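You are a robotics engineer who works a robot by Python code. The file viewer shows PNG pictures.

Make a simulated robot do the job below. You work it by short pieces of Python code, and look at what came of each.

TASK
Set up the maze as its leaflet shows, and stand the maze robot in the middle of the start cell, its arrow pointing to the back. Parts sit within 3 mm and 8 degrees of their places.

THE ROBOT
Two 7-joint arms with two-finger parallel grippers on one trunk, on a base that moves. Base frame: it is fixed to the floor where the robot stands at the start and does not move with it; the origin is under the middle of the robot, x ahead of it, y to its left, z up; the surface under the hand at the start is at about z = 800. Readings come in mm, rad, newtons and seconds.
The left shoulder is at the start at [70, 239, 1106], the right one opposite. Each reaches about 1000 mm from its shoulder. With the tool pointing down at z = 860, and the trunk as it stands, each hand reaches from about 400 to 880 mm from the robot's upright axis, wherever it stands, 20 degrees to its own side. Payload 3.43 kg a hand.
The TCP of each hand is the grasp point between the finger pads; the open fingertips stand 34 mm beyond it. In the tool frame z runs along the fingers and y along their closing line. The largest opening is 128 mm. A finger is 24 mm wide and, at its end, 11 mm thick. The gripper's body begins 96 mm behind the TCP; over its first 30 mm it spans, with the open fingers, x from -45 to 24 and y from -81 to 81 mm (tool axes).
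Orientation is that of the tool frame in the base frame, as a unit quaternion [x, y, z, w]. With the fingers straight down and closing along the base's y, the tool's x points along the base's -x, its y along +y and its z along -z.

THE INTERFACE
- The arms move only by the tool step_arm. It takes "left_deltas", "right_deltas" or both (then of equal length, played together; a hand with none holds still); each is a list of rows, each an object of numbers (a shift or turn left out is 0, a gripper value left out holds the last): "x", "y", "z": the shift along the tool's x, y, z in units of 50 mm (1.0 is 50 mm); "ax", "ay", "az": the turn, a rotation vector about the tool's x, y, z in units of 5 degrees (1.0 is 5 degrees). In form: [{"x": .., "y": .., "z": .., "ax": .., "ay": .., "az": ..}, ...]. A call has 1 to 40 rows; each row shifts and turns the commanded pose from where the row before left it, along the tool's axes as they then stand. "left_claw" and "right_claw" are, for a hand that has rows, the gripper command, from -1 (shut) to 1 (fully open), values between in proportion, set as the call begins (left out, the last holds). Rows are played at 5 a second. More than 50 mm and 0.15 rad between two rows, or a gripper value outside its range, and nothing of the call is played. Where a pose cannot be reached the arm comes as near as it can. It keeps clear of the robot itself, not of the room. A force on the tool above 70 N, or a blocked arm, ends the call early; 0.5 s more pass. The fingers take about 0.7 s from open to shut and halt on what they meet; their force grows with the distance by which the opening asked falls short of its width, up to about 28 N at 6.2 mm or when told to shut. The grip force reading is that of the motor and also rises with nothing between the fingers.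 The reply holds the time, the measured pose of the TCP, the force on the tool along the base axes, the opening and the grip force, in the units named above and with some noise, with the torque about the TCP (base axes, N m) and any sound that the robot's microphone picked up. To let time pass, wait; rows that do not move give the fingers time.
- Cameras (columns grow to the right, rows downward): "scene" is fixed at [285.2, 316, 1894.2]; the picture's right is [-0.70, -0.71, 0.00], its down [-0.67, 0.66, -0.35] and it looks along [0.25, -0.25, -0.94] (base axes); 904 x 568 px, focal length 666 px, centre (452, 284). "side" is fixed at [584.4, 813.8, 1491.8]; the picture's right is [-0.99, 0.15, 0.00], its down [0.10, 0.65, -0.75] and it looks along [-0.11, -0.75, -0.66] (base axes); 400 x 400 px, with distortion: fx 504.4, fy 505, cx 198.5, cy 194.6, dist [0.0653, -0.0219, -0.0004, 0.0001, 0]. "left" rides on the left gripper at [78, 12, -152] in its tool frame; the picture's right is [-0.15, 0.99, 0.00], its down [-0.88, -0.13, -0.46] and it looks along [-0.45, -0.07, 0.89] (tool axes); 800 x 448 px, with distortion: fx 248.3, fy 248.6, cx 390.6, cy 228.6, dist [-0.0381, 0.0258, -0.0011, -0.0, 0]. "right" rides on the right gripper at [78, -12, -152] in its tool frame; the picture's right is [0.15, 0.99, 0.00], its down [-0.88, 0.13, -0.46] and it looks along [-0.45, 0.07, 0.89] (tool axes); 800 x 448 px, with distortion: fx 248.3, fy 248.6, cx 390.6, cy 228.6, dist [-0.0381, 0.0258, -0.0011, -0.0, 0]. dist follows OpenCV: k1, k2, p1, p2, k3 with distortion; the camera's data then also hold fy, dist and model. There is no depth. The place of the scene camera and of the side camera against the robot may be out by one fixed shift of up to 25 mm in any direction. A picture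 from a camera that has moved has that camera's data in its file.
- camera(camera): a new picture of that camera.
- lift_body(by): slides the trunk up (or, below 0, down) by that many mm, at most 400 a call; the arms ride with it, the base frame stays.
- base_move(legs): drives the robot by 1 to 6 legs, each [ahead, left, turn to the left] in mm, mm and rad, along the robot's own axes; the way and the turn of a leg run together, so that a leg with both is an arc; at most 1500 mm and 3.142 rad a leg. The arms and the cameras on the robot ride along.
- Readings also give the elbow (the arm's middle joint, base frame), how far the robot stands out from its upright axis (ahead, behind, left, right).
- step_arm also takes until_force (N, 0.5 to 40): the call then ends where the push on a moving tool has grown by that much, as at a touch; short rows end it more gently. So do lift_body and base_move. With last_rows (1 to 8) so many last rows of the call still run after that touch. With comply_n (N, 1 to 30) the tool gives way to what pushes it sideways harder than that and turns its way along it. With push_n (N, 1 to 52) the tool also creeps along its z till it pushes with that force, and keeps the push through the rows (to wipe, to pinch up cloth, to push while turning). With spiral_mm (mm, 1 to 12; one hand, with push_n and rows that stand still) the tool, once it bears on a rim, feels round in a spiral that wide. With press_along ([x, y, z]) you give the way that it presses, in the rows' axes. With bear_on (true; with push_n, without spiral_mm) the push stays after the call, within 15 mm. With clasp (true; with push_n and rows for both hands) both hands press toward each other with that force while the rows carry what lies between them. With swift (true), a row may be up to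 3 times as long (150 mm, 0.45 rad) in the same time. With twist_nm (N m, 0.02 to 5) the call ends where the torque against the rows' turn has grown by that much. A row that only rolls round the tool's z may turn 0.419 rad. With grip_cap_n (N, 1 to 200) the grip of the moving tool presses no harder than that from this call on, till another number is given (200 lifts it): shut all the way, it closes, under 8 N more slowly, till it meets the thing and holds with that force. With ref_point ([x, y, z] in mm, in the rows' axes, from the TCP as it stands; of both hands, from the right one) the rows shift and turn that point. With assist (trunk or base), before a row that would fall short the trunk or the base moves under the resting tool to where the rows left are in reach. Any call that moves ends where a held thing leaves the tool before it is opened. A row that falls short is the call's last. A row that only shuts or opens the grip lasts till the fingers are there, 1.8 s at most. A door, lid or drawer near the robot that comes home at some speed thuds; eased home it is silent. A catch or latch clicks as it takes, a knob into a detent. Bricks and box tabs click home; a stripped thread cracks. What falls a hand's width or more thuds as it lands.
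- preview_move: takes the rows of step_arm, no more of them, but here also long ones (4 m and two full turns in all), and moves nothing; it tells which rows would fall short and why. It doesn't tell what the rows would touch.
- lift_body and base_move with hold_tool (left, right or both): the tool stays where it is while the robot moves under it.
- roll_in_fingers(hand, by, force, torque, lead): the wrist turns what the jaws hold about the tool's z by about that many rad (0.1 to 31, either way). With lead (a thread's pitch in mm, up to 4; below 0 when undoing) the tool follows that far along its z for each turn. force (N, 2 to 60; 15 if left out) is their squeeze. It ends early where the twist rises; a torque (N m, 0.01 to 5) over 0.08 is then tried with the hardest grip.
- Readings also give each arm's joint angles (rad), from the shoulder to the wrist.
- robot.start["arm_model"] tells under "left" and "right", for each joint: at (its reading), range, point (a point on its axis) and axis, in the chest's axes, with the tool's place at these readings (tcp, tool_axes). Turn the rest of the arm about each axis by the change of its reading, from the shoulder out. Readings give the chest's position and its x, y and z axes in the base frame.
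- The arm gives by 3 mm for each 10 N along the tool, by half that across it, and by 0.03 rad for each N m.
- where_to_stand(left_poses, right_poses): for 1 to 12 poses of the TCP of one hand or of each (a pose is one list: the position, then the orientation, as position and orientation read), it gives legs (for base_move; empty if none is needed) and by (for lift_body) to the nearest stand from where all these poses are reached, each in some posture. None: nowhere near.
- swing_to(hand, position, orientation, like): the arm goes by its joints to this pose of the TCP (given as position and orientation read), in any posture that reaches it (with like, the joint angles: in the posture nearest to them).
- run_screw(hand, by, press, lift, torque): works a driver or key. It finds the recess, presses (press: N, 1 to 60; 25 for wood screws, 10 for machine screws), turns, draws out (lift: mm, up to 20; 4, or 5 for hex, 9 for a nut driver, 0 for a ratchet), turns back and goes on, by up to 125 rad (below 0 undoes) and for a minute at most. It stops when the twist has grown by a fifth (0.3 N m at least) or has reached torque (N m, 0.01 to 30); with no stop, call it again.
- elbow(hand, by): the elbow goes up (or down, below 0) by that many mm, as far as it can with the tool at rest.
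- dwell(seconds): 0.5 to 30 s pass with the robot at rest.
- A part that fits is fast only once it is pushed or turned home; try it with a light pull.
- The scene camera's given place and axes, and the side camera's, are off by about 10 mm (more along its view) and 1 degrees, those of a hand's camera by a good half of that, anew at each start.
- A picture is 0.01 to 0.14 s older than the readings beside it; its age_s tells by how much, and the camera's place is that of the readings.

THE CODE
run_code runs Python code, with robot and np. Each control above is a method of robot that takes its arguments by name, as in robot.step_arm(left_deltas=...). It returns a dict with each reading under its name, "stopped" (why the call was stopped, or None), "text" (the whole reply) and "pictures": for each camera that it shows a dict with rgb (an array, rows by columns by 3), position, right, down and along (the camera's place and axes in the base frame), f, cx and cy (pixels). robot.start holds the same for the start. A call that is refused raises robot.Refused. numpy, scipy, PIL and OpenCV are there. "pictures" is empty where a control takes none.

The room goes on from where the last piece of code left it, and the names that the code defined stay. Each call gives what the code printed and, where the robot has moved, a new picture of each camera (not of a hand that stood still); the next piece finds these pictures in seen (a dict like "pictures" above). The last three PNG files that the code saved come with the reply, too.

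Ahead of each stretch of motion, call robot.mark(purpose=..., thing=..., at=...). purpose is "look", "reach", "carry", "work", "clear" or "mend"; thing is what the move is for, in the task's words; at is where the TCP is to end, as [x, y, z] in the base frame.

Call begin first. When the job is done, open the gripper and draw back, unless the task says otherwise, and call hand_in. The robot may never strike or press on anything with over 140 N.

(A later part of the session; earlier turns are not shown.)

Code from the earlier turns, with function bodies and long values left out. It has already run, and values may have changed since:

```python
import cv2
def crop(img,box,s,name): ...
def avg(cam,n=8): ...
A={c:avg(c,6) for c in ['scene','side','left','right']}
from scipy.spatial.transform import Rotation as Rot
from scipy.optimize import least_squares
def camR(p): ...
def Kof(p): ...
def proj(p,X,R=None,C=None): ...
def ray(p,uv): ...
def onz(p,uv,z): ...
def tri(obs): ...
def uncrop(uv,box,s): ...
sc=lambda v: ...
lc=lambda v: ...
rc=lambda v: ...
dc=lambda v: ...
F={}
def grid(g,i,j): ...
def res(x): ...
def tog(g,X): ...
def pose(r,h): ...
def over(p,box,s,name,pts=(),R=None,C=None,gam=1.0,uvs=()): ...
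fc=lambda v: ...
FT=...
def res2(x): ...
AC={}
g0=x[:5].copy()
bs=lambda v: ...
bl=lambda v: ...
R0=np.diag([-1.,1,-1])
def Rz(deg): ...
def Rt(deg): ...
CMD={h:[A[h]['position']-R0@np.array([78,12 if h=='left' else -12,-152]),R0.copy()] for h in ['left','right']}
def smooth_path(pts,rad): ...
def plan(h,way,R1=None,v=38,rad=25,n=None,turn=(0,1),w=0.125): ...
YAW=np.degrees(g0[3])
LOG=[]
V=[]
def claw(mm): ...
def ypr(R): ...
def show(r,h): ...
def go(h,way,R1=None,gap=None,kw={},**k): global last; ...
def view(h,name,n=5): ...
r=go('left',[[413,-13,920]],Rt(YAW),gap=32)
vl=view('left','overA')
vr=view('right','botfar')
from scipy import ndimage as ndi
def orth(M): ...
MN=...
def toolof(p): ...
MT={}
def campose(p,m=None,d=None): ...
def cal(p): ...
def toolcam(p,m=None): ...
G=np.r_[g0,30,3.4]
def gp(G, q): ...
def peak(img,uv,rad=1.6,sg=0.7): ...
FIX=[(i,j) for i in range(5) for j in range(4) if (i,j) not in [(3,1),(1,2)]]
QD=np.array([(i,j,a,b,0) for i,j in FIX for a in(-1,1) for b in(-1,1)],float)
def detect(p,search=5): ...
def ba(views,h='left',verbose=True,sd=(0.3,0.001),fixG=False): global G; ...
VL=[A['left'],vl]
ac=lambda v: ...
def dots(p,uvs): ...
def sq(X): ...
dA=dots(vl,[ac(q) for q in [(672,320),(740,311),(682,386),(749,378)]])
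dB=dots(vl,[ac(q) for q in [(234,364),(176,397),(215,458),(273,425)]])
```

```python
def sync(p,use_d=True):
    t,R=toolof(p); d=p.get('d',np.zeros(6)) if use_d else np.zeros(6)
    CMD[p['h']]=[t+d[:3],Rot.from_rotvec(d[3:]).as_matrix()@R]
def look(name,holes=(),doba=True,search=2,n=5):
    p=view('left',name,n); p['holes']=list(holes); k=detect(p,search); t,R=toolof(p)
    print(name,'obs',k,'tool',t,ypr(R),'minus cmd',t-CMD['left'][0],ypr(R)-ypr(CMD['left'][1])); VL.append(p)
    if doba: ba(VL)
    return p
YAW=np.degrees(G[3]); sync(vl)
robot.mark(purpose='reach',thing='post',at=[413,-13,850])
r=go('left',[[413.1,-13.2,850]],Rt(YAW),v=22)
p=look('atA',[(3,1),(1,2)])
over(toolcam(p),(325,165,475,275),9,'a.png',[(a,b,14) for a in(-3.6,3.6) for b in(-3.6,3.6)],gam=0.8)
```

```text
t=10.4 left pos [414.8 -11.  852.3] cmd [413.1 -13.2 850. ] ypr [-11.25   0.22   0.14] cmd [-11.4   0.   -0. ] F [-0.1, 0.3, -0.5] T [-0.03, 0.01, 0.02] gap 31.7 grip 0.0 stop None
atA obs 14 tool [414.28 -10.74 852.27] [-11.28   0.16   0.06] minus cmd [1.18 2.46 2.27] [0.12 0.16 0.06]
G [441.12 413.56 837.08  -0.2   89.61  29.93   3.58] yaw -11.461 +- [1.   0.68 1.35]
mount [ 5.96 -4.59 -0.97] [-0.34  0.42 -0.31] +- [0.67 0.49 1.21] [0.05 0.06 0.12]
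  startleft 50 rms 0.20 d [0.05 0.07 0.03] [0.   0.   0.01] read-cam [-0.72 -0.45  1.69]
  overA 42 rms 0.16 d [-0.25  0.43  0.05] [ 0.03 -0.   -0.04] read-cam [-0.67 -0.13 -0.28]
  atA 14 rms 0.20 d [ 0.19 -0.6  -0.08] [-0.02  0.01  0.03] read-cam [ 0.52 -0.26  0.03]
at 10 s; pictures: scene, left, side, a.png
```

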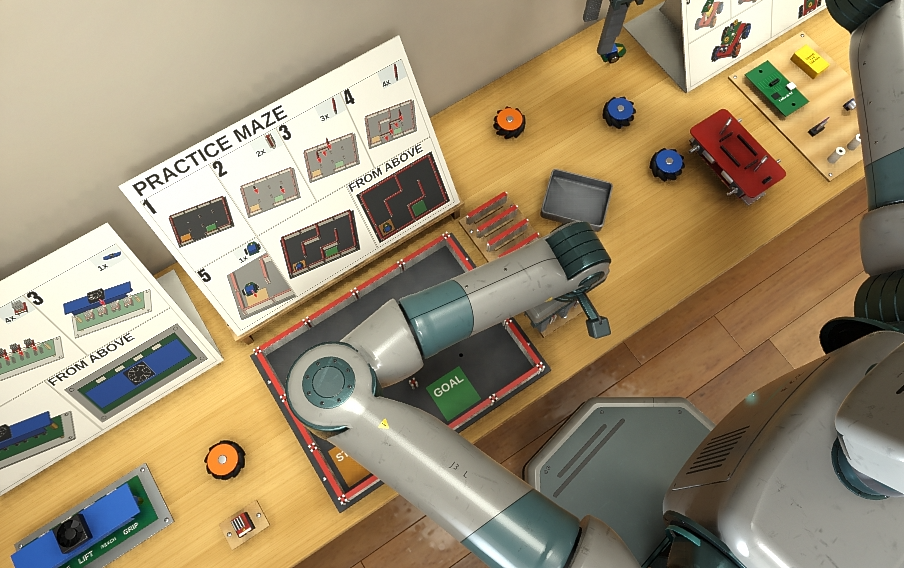

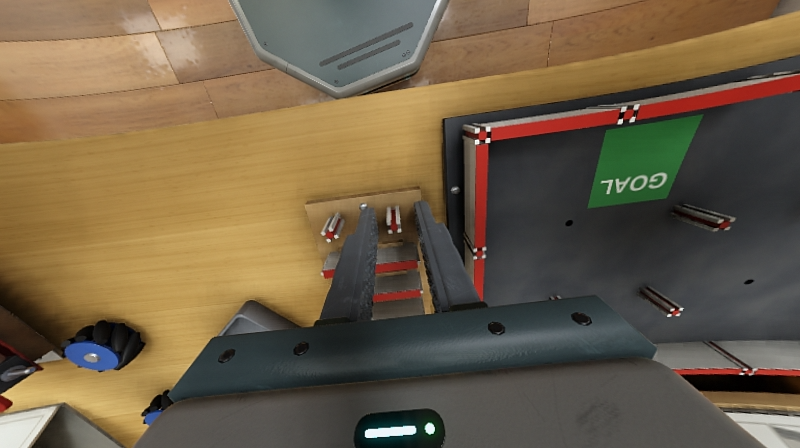

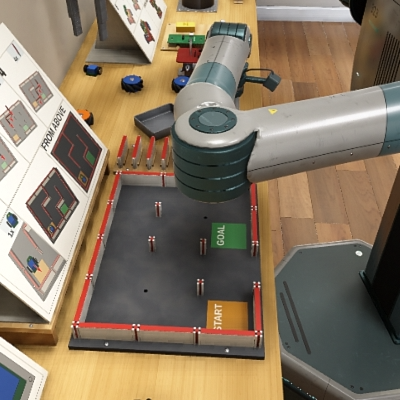

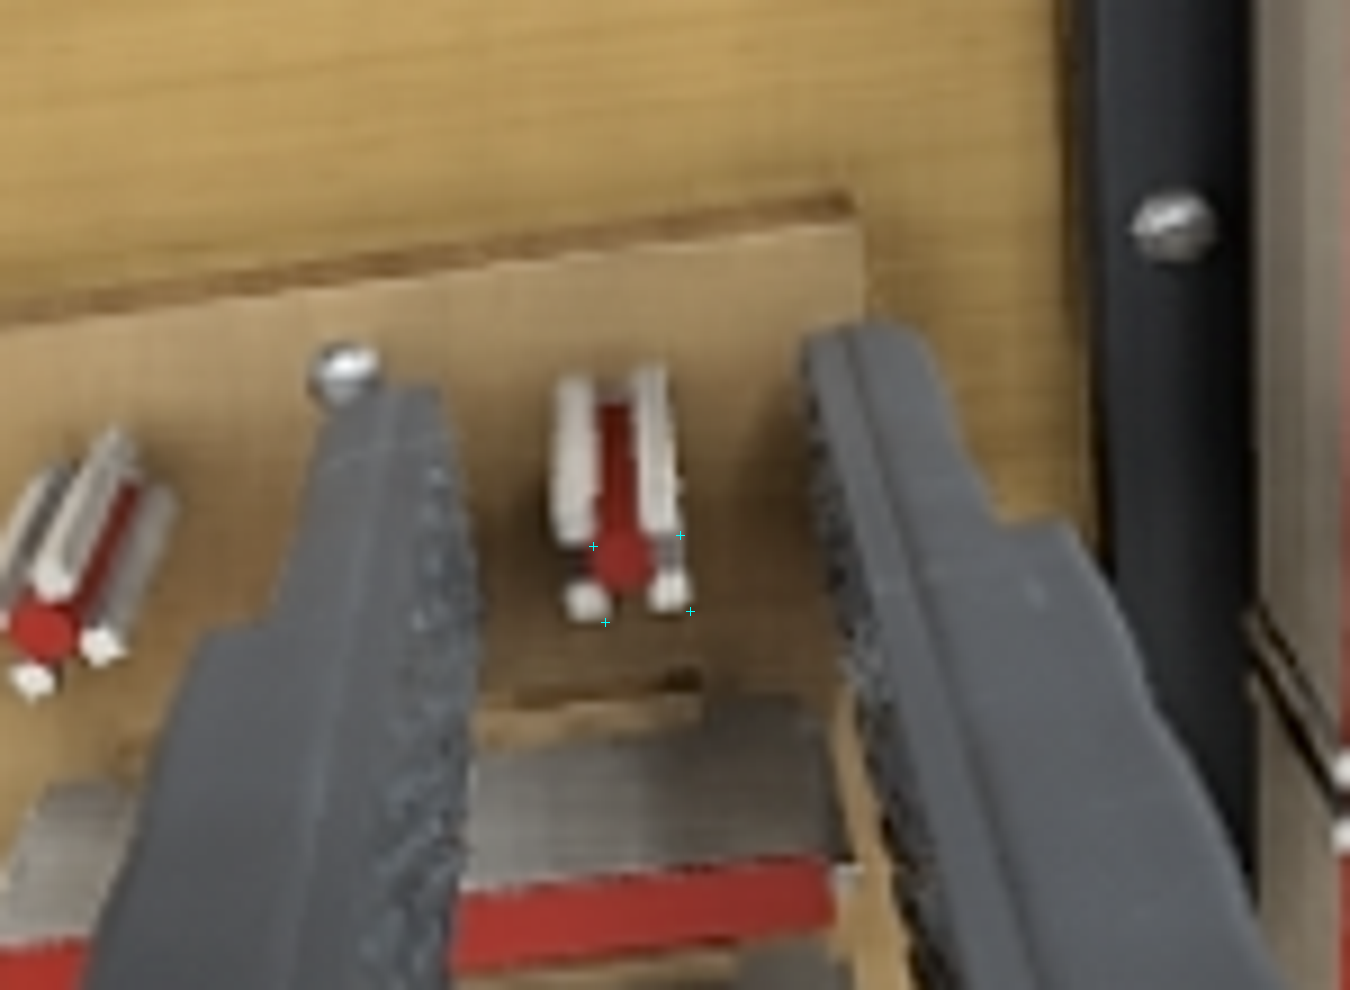

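```python
def post_in_tool(p,z,guess=(0,0),search=4):
    tc=toolcam(p); img=p['rgb'].min(2).astype(np.float32); dog=ndi.gaussian_filter(img,0.8)-ndi.gaussian_filter(img,2.5)
    u=proj(tc,[(guess[0]-3.6,guess[1]+b,z) for b in(-3.6,3.6)])
    pk=[peak(ndi.gaussian_filter(img,1.0),q,search,0.3) for q in u]
    X=np.array([onz(tc,q[0],z) for q in pk]); return X.mean(0)+[3.6,0,0],X
print(post_in_tool(p,852.2-836.5,(1,-1.5)))
sync(p)
r=go('left',[[413.1,-13.2,850]],None,gap=20,n=2)
p=look('atA2',[(3,1),(1,2)])
print(post_in_tool(p,toolof(p)[0][2]-836.5))
```

```text
(array([ 1.42, -1.44, 15.7 ]), array([[-2.22, -5.03, 15.7 ],
       [-2.13,  2.14, 15.7 ]]))
t=11.1 left pos [413.2 -14.  849. ] cmd [413.1 -13.2 850. ] ypr [-11.71   0.34   0.04] cmd [-11.25   0.17   0.03] F [-0.1, 0.7, 0.0] T [0.01, -0.01, 0.02] gap 19.6 grip 0.0 stop None
atA2 obs 0 tool [411.18 -14.88 848.69] [-11.74   0.38   0.04] minus cmd [-1.92 -1.68 -1.31] [-0.5   0.21  0.01]
G [441.12 413.56 837.08  -0.2   89.61  29.93   3.58] yaw -11.461 +- [1.   0.68 1.35]
mount [ 5.96 -4.59 -0.97] [-0.34  0.42 -0.31] +- [0.67 0.49 1.21] [0.05 0.06 0.12]
  startleft 50 rms 0.20 d [0.05 0.07 0.03] [0.   0.   0.01] read-cam [-0.72 -0.45  1.69]
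  overA 42 rms 0.16 d [-0.25  0.43  0.05] [ 0.03 -0.   -0.04] read-cam [-0.67 -0.13 -0.28]
  atA 14 rms 0.20 d [ 0.19 -0.6  -0.08] [-0.02  0.01  0.03] read-cam [ 0.52 -0.26  0.03]
(array([ 0.33,  0.39, 12.19]), array([[-3.18, -2.89, 12.19],
       [-3.36,  3.68, 12.19]]))
at 11 s; pictures: scene, left, side
```

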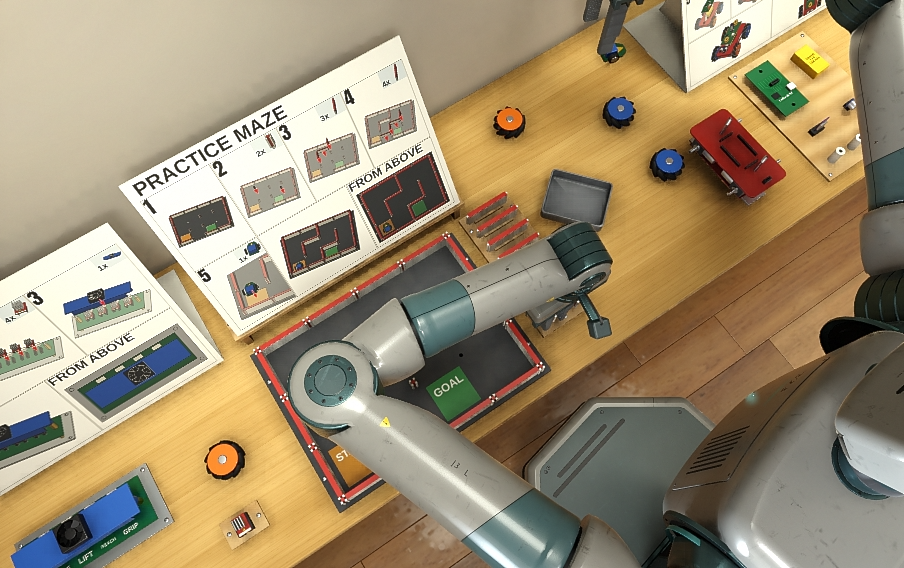

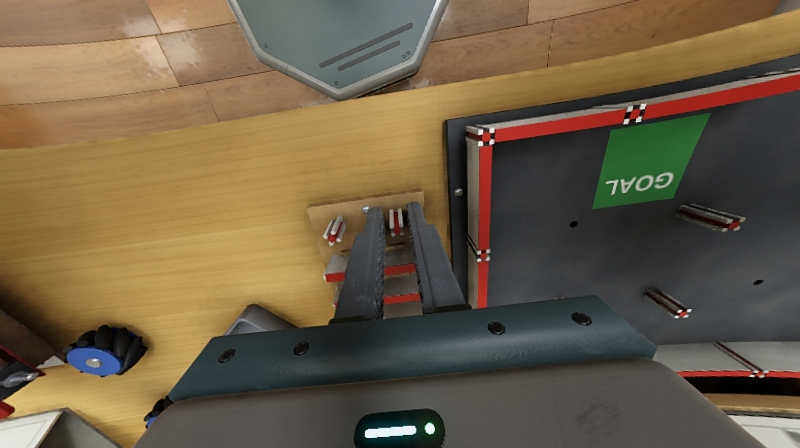

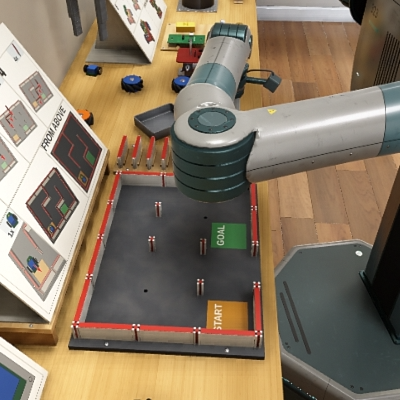

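```python
detect(p,5); ba(VL,sd=(0.7,0.002))
def still(h,n=3,gap=None,**kw):
    global last
    a={h+'_deltas':[{'x':0.}]*n}; a.update(kw)
    if gap is not None: a[h+'_claw']=claw(gap)
    r=robot.step_arm(**a); last=r; show(r,h); return r
r=still('left',4,gap=0)
p=look('gripA',[(3,1),(1,2)],doba=False,search=4); ba(VL,sd=(0.7,0.002))
over(toolcam(p),(350,180,450,270),12,'a.png',[(a,b,12.5) for a in(-3.6,3.6) for b in(-3.6,3.6)],gam=0.7)
```

```text
G [441.8  414.22 835.94  -0.2   89.89  30.13   3.56] yaw -11.556 +- [1.41 0.97 1.44]
mount [ 6.26 -4.21 -0.88] [-0.29  0.34 -0.19] +- [0.7  0.57 1.22] [0.07 0.08 0.18]
  startleft 50 rms 0.21 d [0.13 0.23 0.08] [0.03 0.04 0.03] read-cam [-0.72 -0.45  1.69]
  overA 42 rms 0.15 d [-0.65 -0.12 -0.32] [ 0.07  0.05 -0.03] read-cam [-0.67 -0.13 -0.28]
  atA 14 rms 0.18 d [-0.07 -1.29 -0.63] [-0.03  0.02  0.07] read-cam [ 0.52 -0.26  0.03]
  atA2 21 rms 0.37 d [0.56 1.05 1.  ] [-0.03 -0.1  -0.05] read-cam [2.02 0.88 0.31]
t=12.2 left pos [413.2 -13.8 849.2] cmd [413.1 -13.2 850. ] ypr [-11.71  -0.09  -0.24] cmd [-11.25   0.17   0.03] F [-0.3, 1.2, -0.1] T [0.05, -0.01, 0.0] gap 9.3 grip 27.8 stop None
gripA obs 22 tool [411.07 -13.79 850.44] [-11.63  -0.05  -0.17] minus cmd [-2.03 -0.59  0.44] [-0.38 -0.21 -0.2 ]
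G [441.71 413.95 836.44  -0.2   89.83  30.12   3.53] yaw -11.592 +- [1.4  0.96 1.41]
mount [ 6.28 -4.13 -0.91] [-0.29  0.34 -0.14] +- [0.69 0.55 1.22] [0.07 0.07 0.18]
  startleft 50 rms 0.22 d [0.04 0.1  0.25] [0.01 0.05 0.04] read-cam [-0.72 -0.45  1.69]
  overA 42 rms 0.15 d [-0.9  -0.12 -0.07] [ 0.07  0.04 -0.02] read-cam [-0.67 -0.13 -0.28]
  atA 14 rms 0.17 d [-0.23 -1.27 -0.43] [-0.02  0.02  0.09] read-cam [ 0.52 -0.26  0.03]
  atA2 21 rms 0.36 d [0.31 1.06 1.32] [-0.03 -0.1  -0.04] read-cam [2.02 0.88 0.31]
  gripA 22 rms 0.34 d [ 0.72  0.11 -0.86] [-0.01 -0.   -0.06] read-cam [ 2.13 -0.01 -1.24]
at 12 s; pictures: scene, left, side, a.png
```

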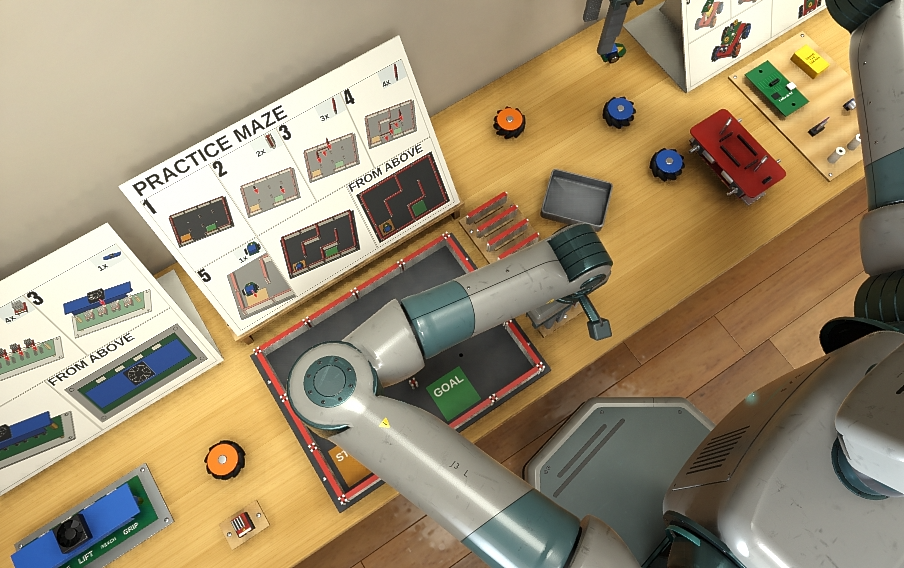

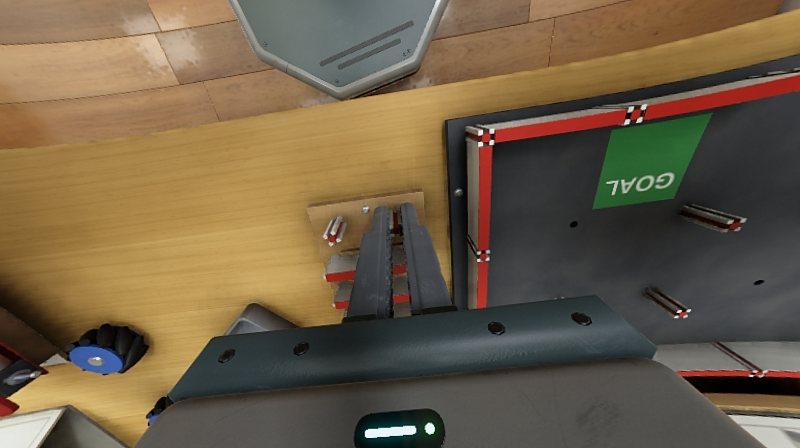

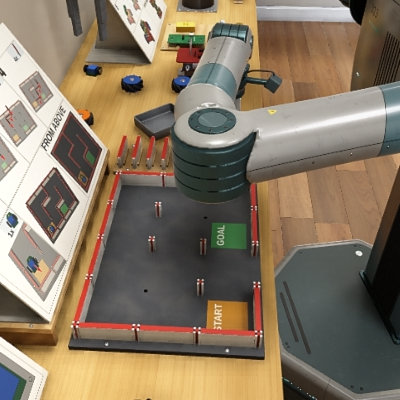

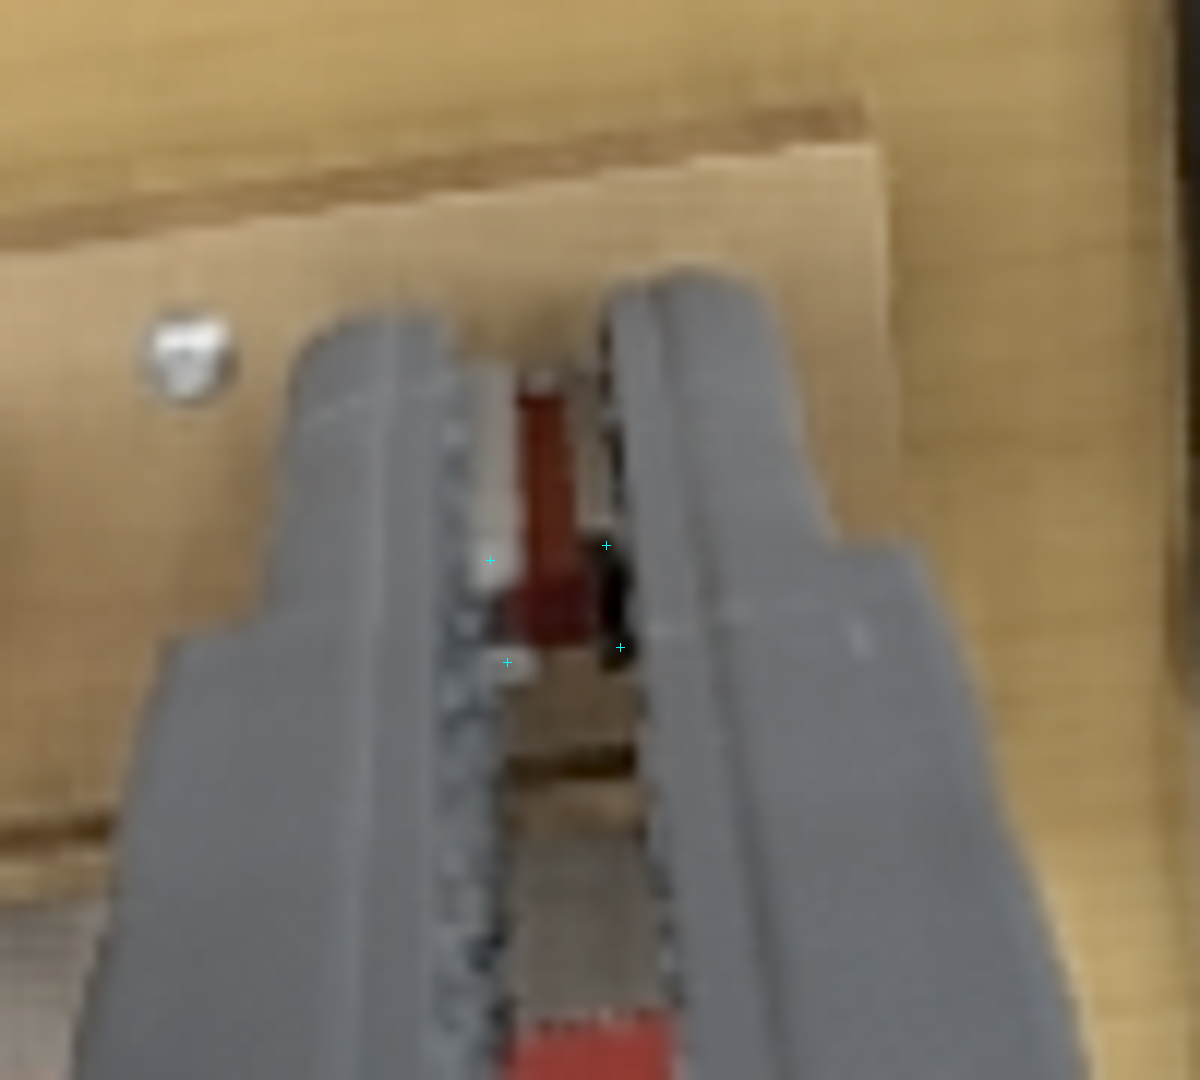

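```python
def toolof(p):
    c,M=MN[p['h']]; R=camR(p)@M.T; t=p['position']-R@c; t2,R2=p['read']
    return (t+t2)/2,orth(R+R2)
for q in VL: q['tool']=toolof(q)
def go(h,way,R1=None,gap=None,kw={},tail=0,**k):
    global last
    rows,e=plan(h,way,R1,**k); a={h+'_deltas':rows+[{'x':0.}]*tail}; a.update(kw)
    if gap is not None: a[h+'_claw']=claw(gap)
    r=robot.step_arm(**a); CMD[h]=e; last=r; LOG.append((h,e,{k:v for k,v in r.items() if k!='pictures'})); show(r,h)
    for l in r['text'].split('\n'):
        if not l.startswith(('clock','left_','right_','trunk','robot x','stands out','chest','left joints','right joints')): print('   >>',l)
    return r
SD=(0.55,0.0015)
ba(VL,sd=SD,verbose=False); sync(p); YAW=np.degrees(G[3])
t0=CMD['left'][0].copy(); zA=t0[2]; H=gp(G,[(3,1,0,0,1)])[0]; print(t0,H)
robot.mark(purpose='carry',thing='post',at=[H[0],H[1],zA])
r=go('left',[[t0[0],t0[1],918],[H[0],H[1],918],[H[0],H[1],zA+16]],Rt(YAW),v=30,tail=2,turn=(0.15,0.9))
p=look('overH31',[(1,2)],doba=False,search=4); ba(VL,sd=SD)
over(cal(p),(350,170,450,260),12,'a.png',[H],gam=0.6)
```

```text
G [441.25 414.17 836.29  -0.2   89.89  30.11   3.54] yaw -11.452 +- [1.25 0.85 1.36]
mount [ 6.2  -4.45 -0.82] [-0.31  0.34 -0.29] +- [0.67 0.51 1.21] [0.05 0.06 0.15]
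[412.27 -13.71 849.56] [475.81 132.01 806.17]
t=14.9 left pos [475.4 132.8 863.6] cmd [475.81 132.01 865.56] ypr [-11.25   0.1    0.13] cmd [-11.45   0.    -0.  ] F [0.1, 0.2, -0.3] T [-0.01, 0.0, 0.0] gap 9.3 grip 27.6 stop None
overH31 obs 45 tool [475.79 132.68 864.58] [-11.27   0.13   0.11] minus cmd [-0.02  0.67 -0.98] [0.18 0.13 0.11]
G [441.41 414.05 836.52  -0.2   89.87  30.12   3.53] yaw -11.481 +- [1.11 0.77 1.33]
mount [ 6.32 -4.41 -0.8 ] [-0.31  0.31 -0.27] +- [0.67 0.49 1.21] [0.05 0.05 0.14]
  startleft 50 rms 0.22 d [ 0.2   0.28 -0.18] [0.02 0.02 0.02] read-cam [-0.36 -0.22  0.85]
  overA 42 rms 0.15 d [-0.14 -0.09  0.26] [ 0.04  0.06 -0.  ] read-cam [-0.34 -0.07 -0.14]
  atA 14 rms 0.18 d [ 0.01 -1.16 -0.33] [-0.04  0.03  0.06] read-cam [ 0.26 -0.13  0.02]
  atA2 21 rms 0.36 d [-0.17  0.58  1.27] [-0.01 -0.04 -0.06] read-cam [1.01 0.44 0.15]
  gripA 22 rms 0.34 d [ 0.15  0.1  -0.12] [ 0.01  0.03 -0.04] read-cam [ 1.07 -0.01 -0.62]
  overH31 45 rms 0.45 d [-0.04  0.   -0.53] [-0.01 -0.09  0.03] read-cam [-0.39  0.12 -0.98]
at 15 s; pictures: scene, left, side, a.png
```

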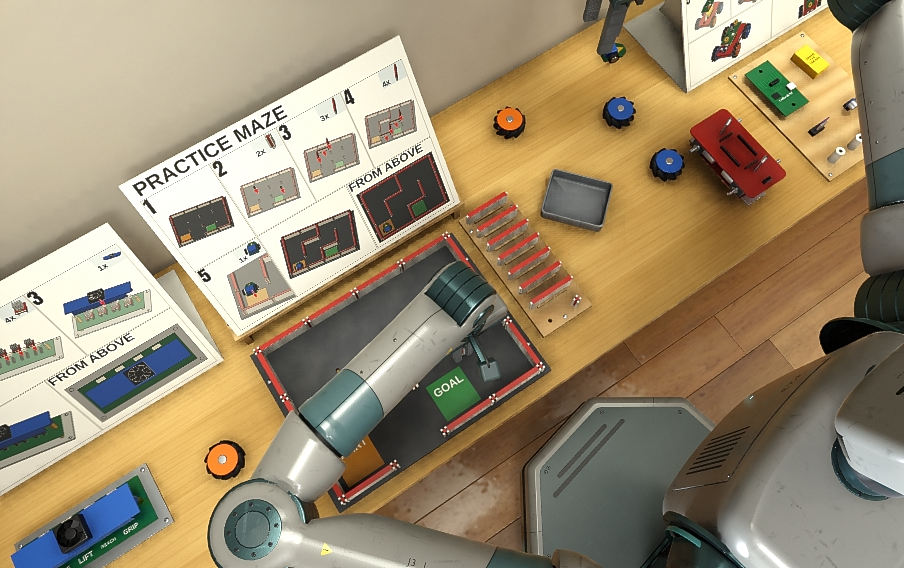

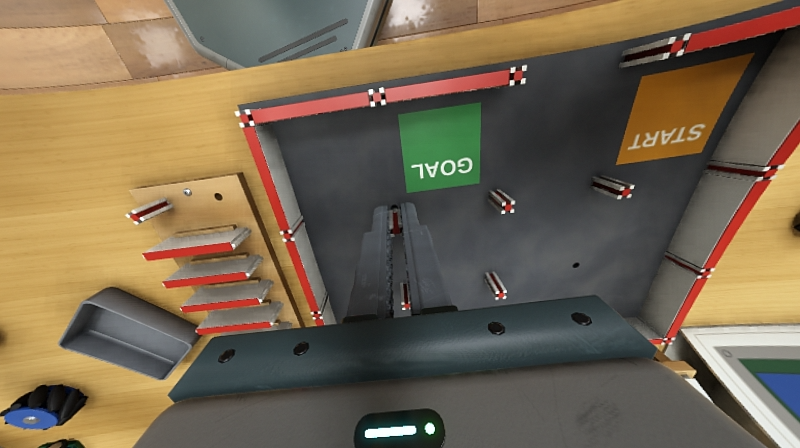

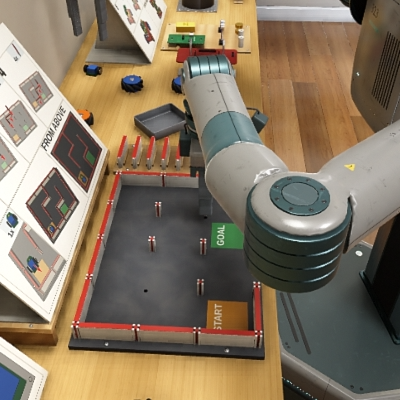

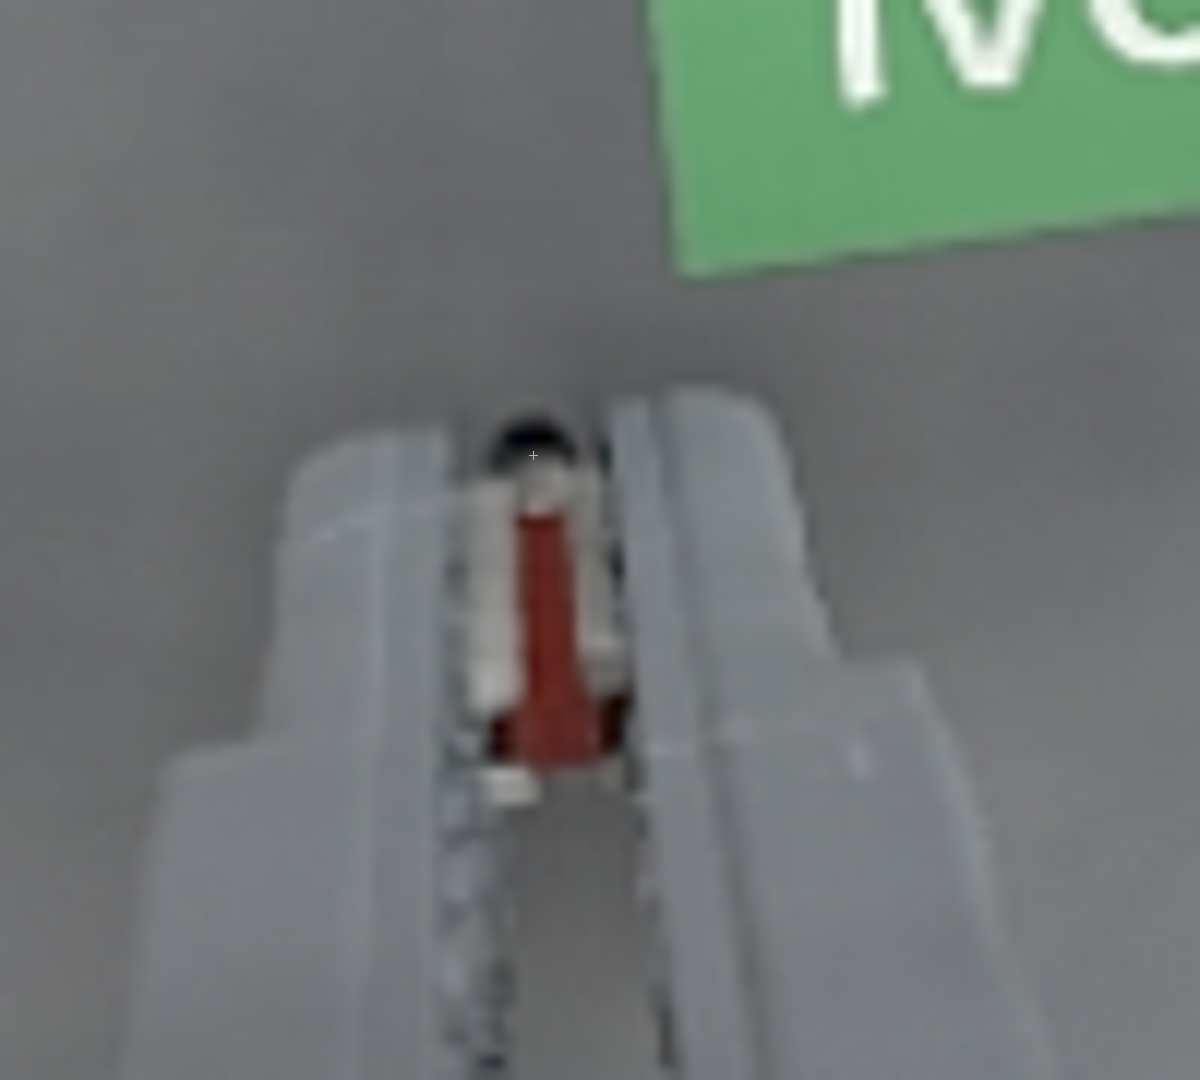

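```python
sync(p); YAW=np.degrees(G[3]); H=gp(G,[(3,1,0,0,1)])[0]; print(CMD['left'][0],H)
r=go('left',[[H[0],H[1],zA+11],[H[0],H[1],zA-2]],Rt(YAW),n=5,rad=1,tail=2,kw=dict(until_force=8),turn=(0,0.3))
p=look('inH31',[(1,2)],doba=False,search=4); ba(VL,sd=SD,verbose=False); print(p['d'])
over(toolcam(p),(350,170,450,260),12,'a.png',[(a,b,12.5) for a in(-3.6,3.6) for b in(-3.6,3.6)],gam=0.6)
```

```text
[475.75 132.69 864.05] [475.82 131.96 806.4 ]
t=16.5 left pos [476.8 133.2 849.1] cmd [475.82 131.96 847.56] ypr [-11.25   0.43   0.27] cmd [-11.48   0.    -0.  ] F [-2.1, 0.7, 0.8] T [0.06, 0.09, -0.01] gap 9.3 grip 28.0 stop None
inH31 obs 33 tool [476.49 132.49 849.6 ] [-11.24   0.38   0.23] minus cmd [0.67 0.53 2.04] [0.24 0.38 0.23]
G [441.63 414.37 836.41  -0.2   89.91  30.16   3.52] yaw -11.493 +- [1.04 0.74 1.31]
mount [ 6.43 -4.34 -0.68] [-0.29  0.26 -0.25] +- [0.67 0.48 1.21] [0.04 0.05 0.13]
[-0.25 -0.79 -0.3  -0.   -0.    0.  ]
at 17 s; pictures: scene, left, side, a.png
```

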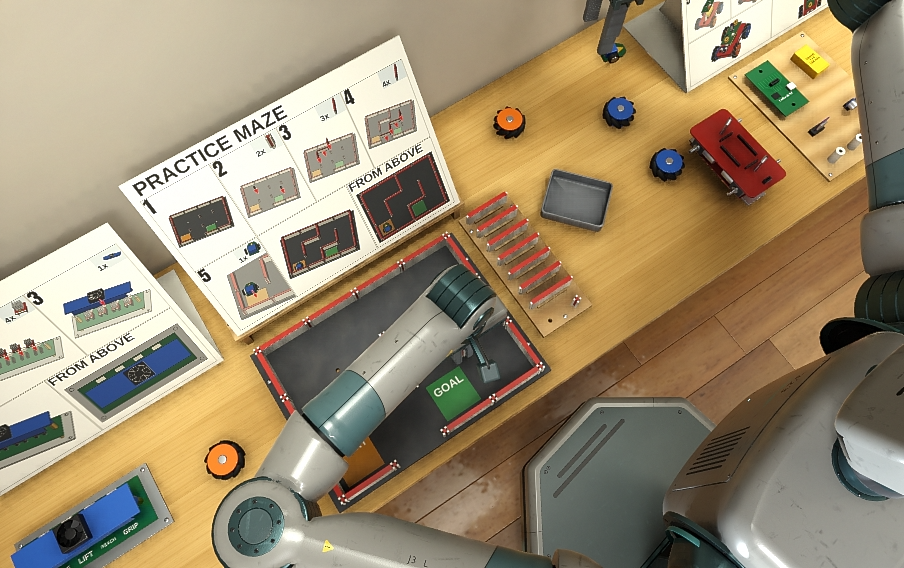

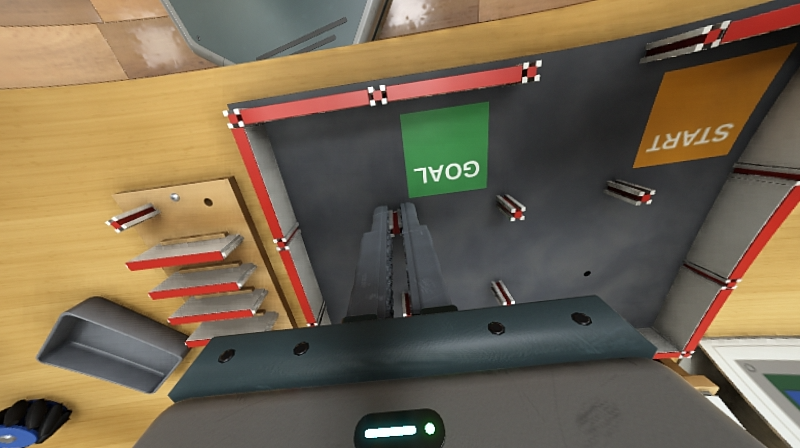

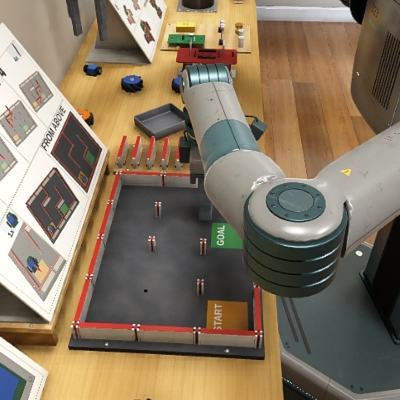

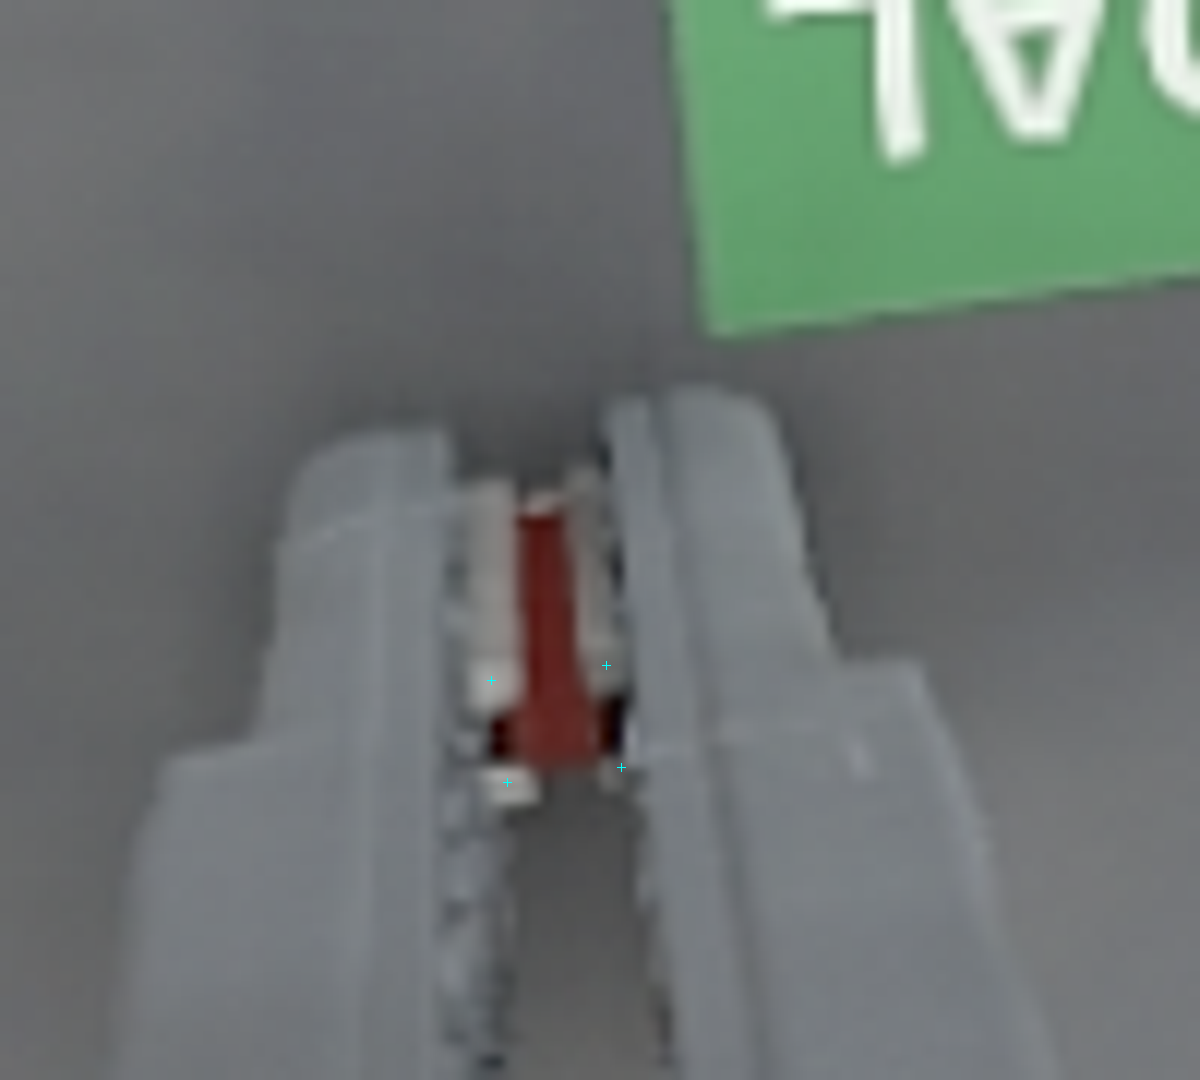

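```python
robot.mark(purpose='work',thing='post',at=[H[0],H[1],zA-1])
c=CMD['left'][0]
r=go('left',[c+[-0.4,0,-4.5]],None,n=4,tail=2,kw=dict(until_force=13))
p=look('pressH31',[(1,2)],doba=False,search=4); ba(VL,sd=SD,verbose=False); print(p['d'])
over(toolcam(p),(350,170,450,260),12,'a.png',[(a,b,12.5) for a in(-3.6,3.6) for b in(-3.6,3.6)],gam=0.6)
```

```text
t=17.9 left pos [476.4 133.1 848.8] cmd [475.42 131.96 843.06] ypr [-11.59  -0.14   0.22] cmd [-11.48   0.    -0.  ] F [-0.9, 4.4, 12.3] T [0.15, 0.09, -0.01] gap 9.3 grip 28.0 stop None
pressH31 obs 33 tool [476.4  132.51 849.28] [-11.55  -0.14   0.26] minus cmd [0.98 0.55 6.22] [-0.07 -0.14  0.26]
G [441.82 414.58 836.44  -0.2   89.94  30.16   3.52] yaw -11.508 +- [1.   0.72 1.29]
mount [ 6.47 -4.35 -0.65] [-0.3   0.25 -0.25] +- [0.67 0.48 1.21] [0.04 0.04 0.12]
[-0.4  -0.65 -0.55 -0.   -0.    0.  ]
at 18 s; pictures: scene, side, a.png
```

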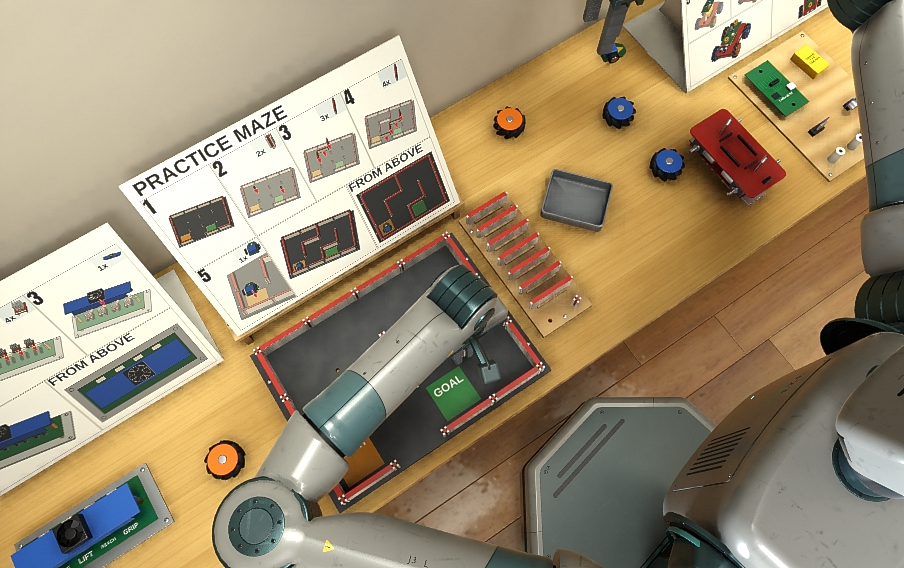

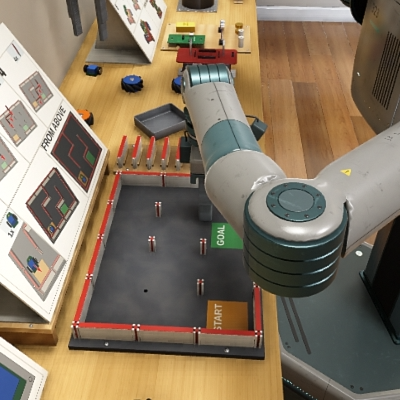

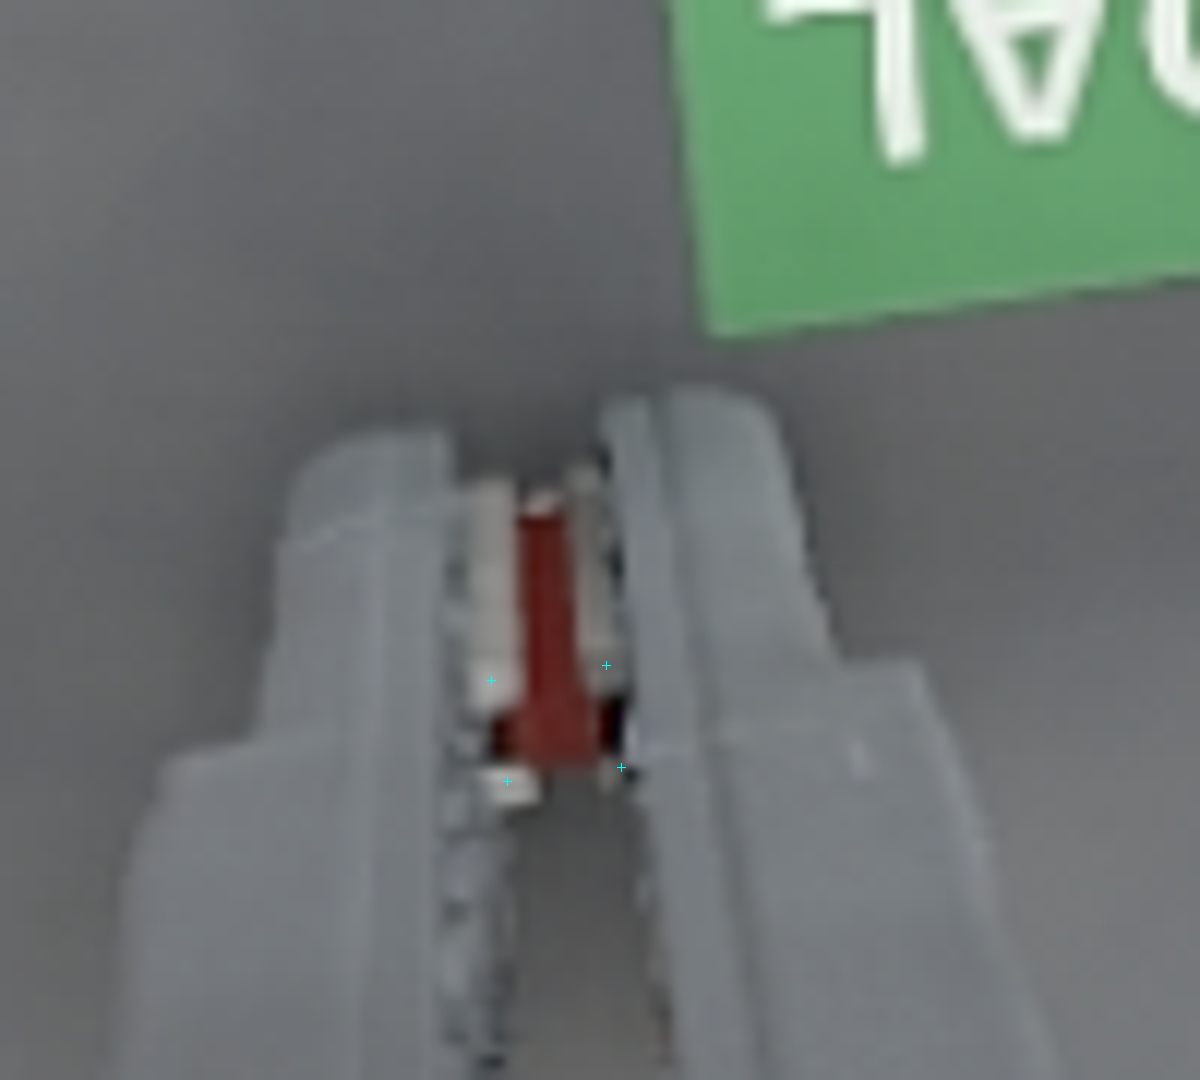

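```python
c=CMD['left'][0]
r=go('left',[c+[0,0.3,7.5]],None,n=4,tail=3,kw={})
p=look('pullH31',[(1,2)],doba=False,search=4); ba(VL,sd=SD,verbose=False); print(p['d'])
```

```text
t=19.4 left pos [475.8 131.7 850.2] cmd [475.42 132.26 850.56] ypr [-11.71  -0.13   0.1 ] cmd [-11.48   0.    -0.  ] F [0.3, 3.6, -1.1] T [0.16, 0.03, 0.01] gap 9.3 grip 27.6 stop None
pullH31 obs 33 tool [475.78 131.44 850.55] [-11.66  -0.1    0.17] minus cmd [ 0.36 -0.82 -0.01] [-0.18 -0.1   0.17]
G [442.   414.47 836.38  -0.2   89.93  30.17   3.52] yaw -11.535 +- [0.97 0.7  1.29]
mount [ 6.59 -4.22 -0.61] [-0.28  0.21 -0.21] +- [0.66 0.47 1.21] [0.04 0.04 0.12]
[-0.19  0.55  0.44 -0.   -0.   -0.  ]
at 19 s; pictures: scene, side
```

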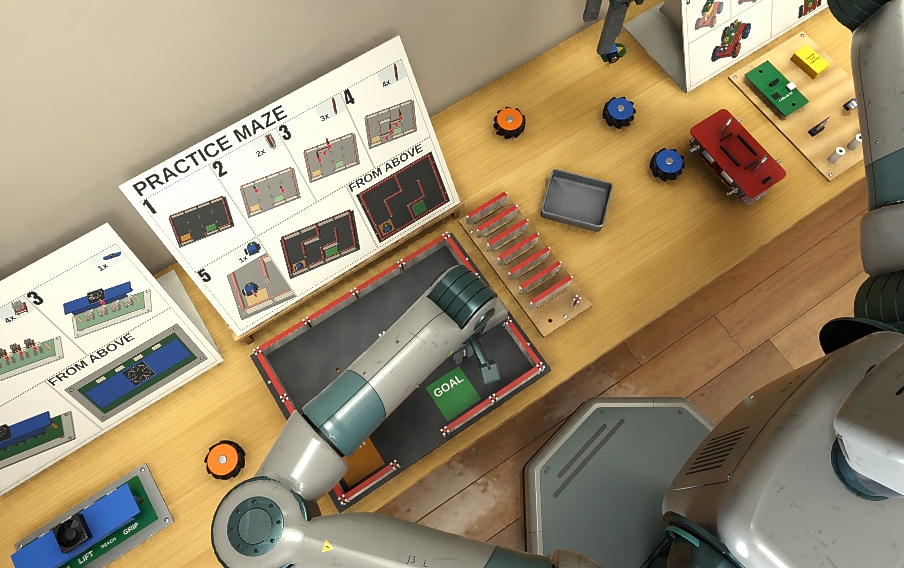

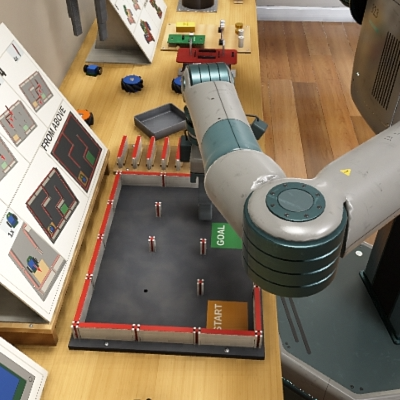

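```python
c=CMD['left'][0]
r=go('left',[c+[0,0.5,-11.5]],None,n=6,tail=2,kw=dict(until_force=28))
p=look('press2H31',[(1,2)],doba=False,search=4); ba(VL,sd=SD,verbose=False); print(p['d'])
over(toolcam(p),(350,170,450,260),12,'a.png',[(a,b,12.5) for a in(-3.6,3.6) for b in(-3.6,3.6)],gam=0.6)
```

```text
t=21.2 left pos [475.3 133.2 848.5] cmd [475.42 132.76 839.06] ypr [-11.82  -0.46  -0.05] cmd [-11.48   0.    -0.  ] F [1.2, 1.8, 20.1] T [0.12, 0.06, -0.03] gap 9.3 grip 27.6 stop None
press2H31 obs 33 tool [474.85 132.57 848.56] [-11.71  -0.44   0.  ] minus cmd [-0.57 -0.19  9.51] [-0.23 -0.44  0.  ]
G [441.74 414.61 836.29  -0.2   89.95  30.17   3.52] yaw -11.498 +- [0.96 0.68 1.28]
mount [ 6.6  -4.28 -0.55] [-0.28  0.2  -0.24] +- [0.66 0.47 1.21] [0.03 0.04 0.12]
[ 0.76 -0.55  0.04  0.   -0.   -0.  ]
at 21 s; pictures: scene, side, a.png
```

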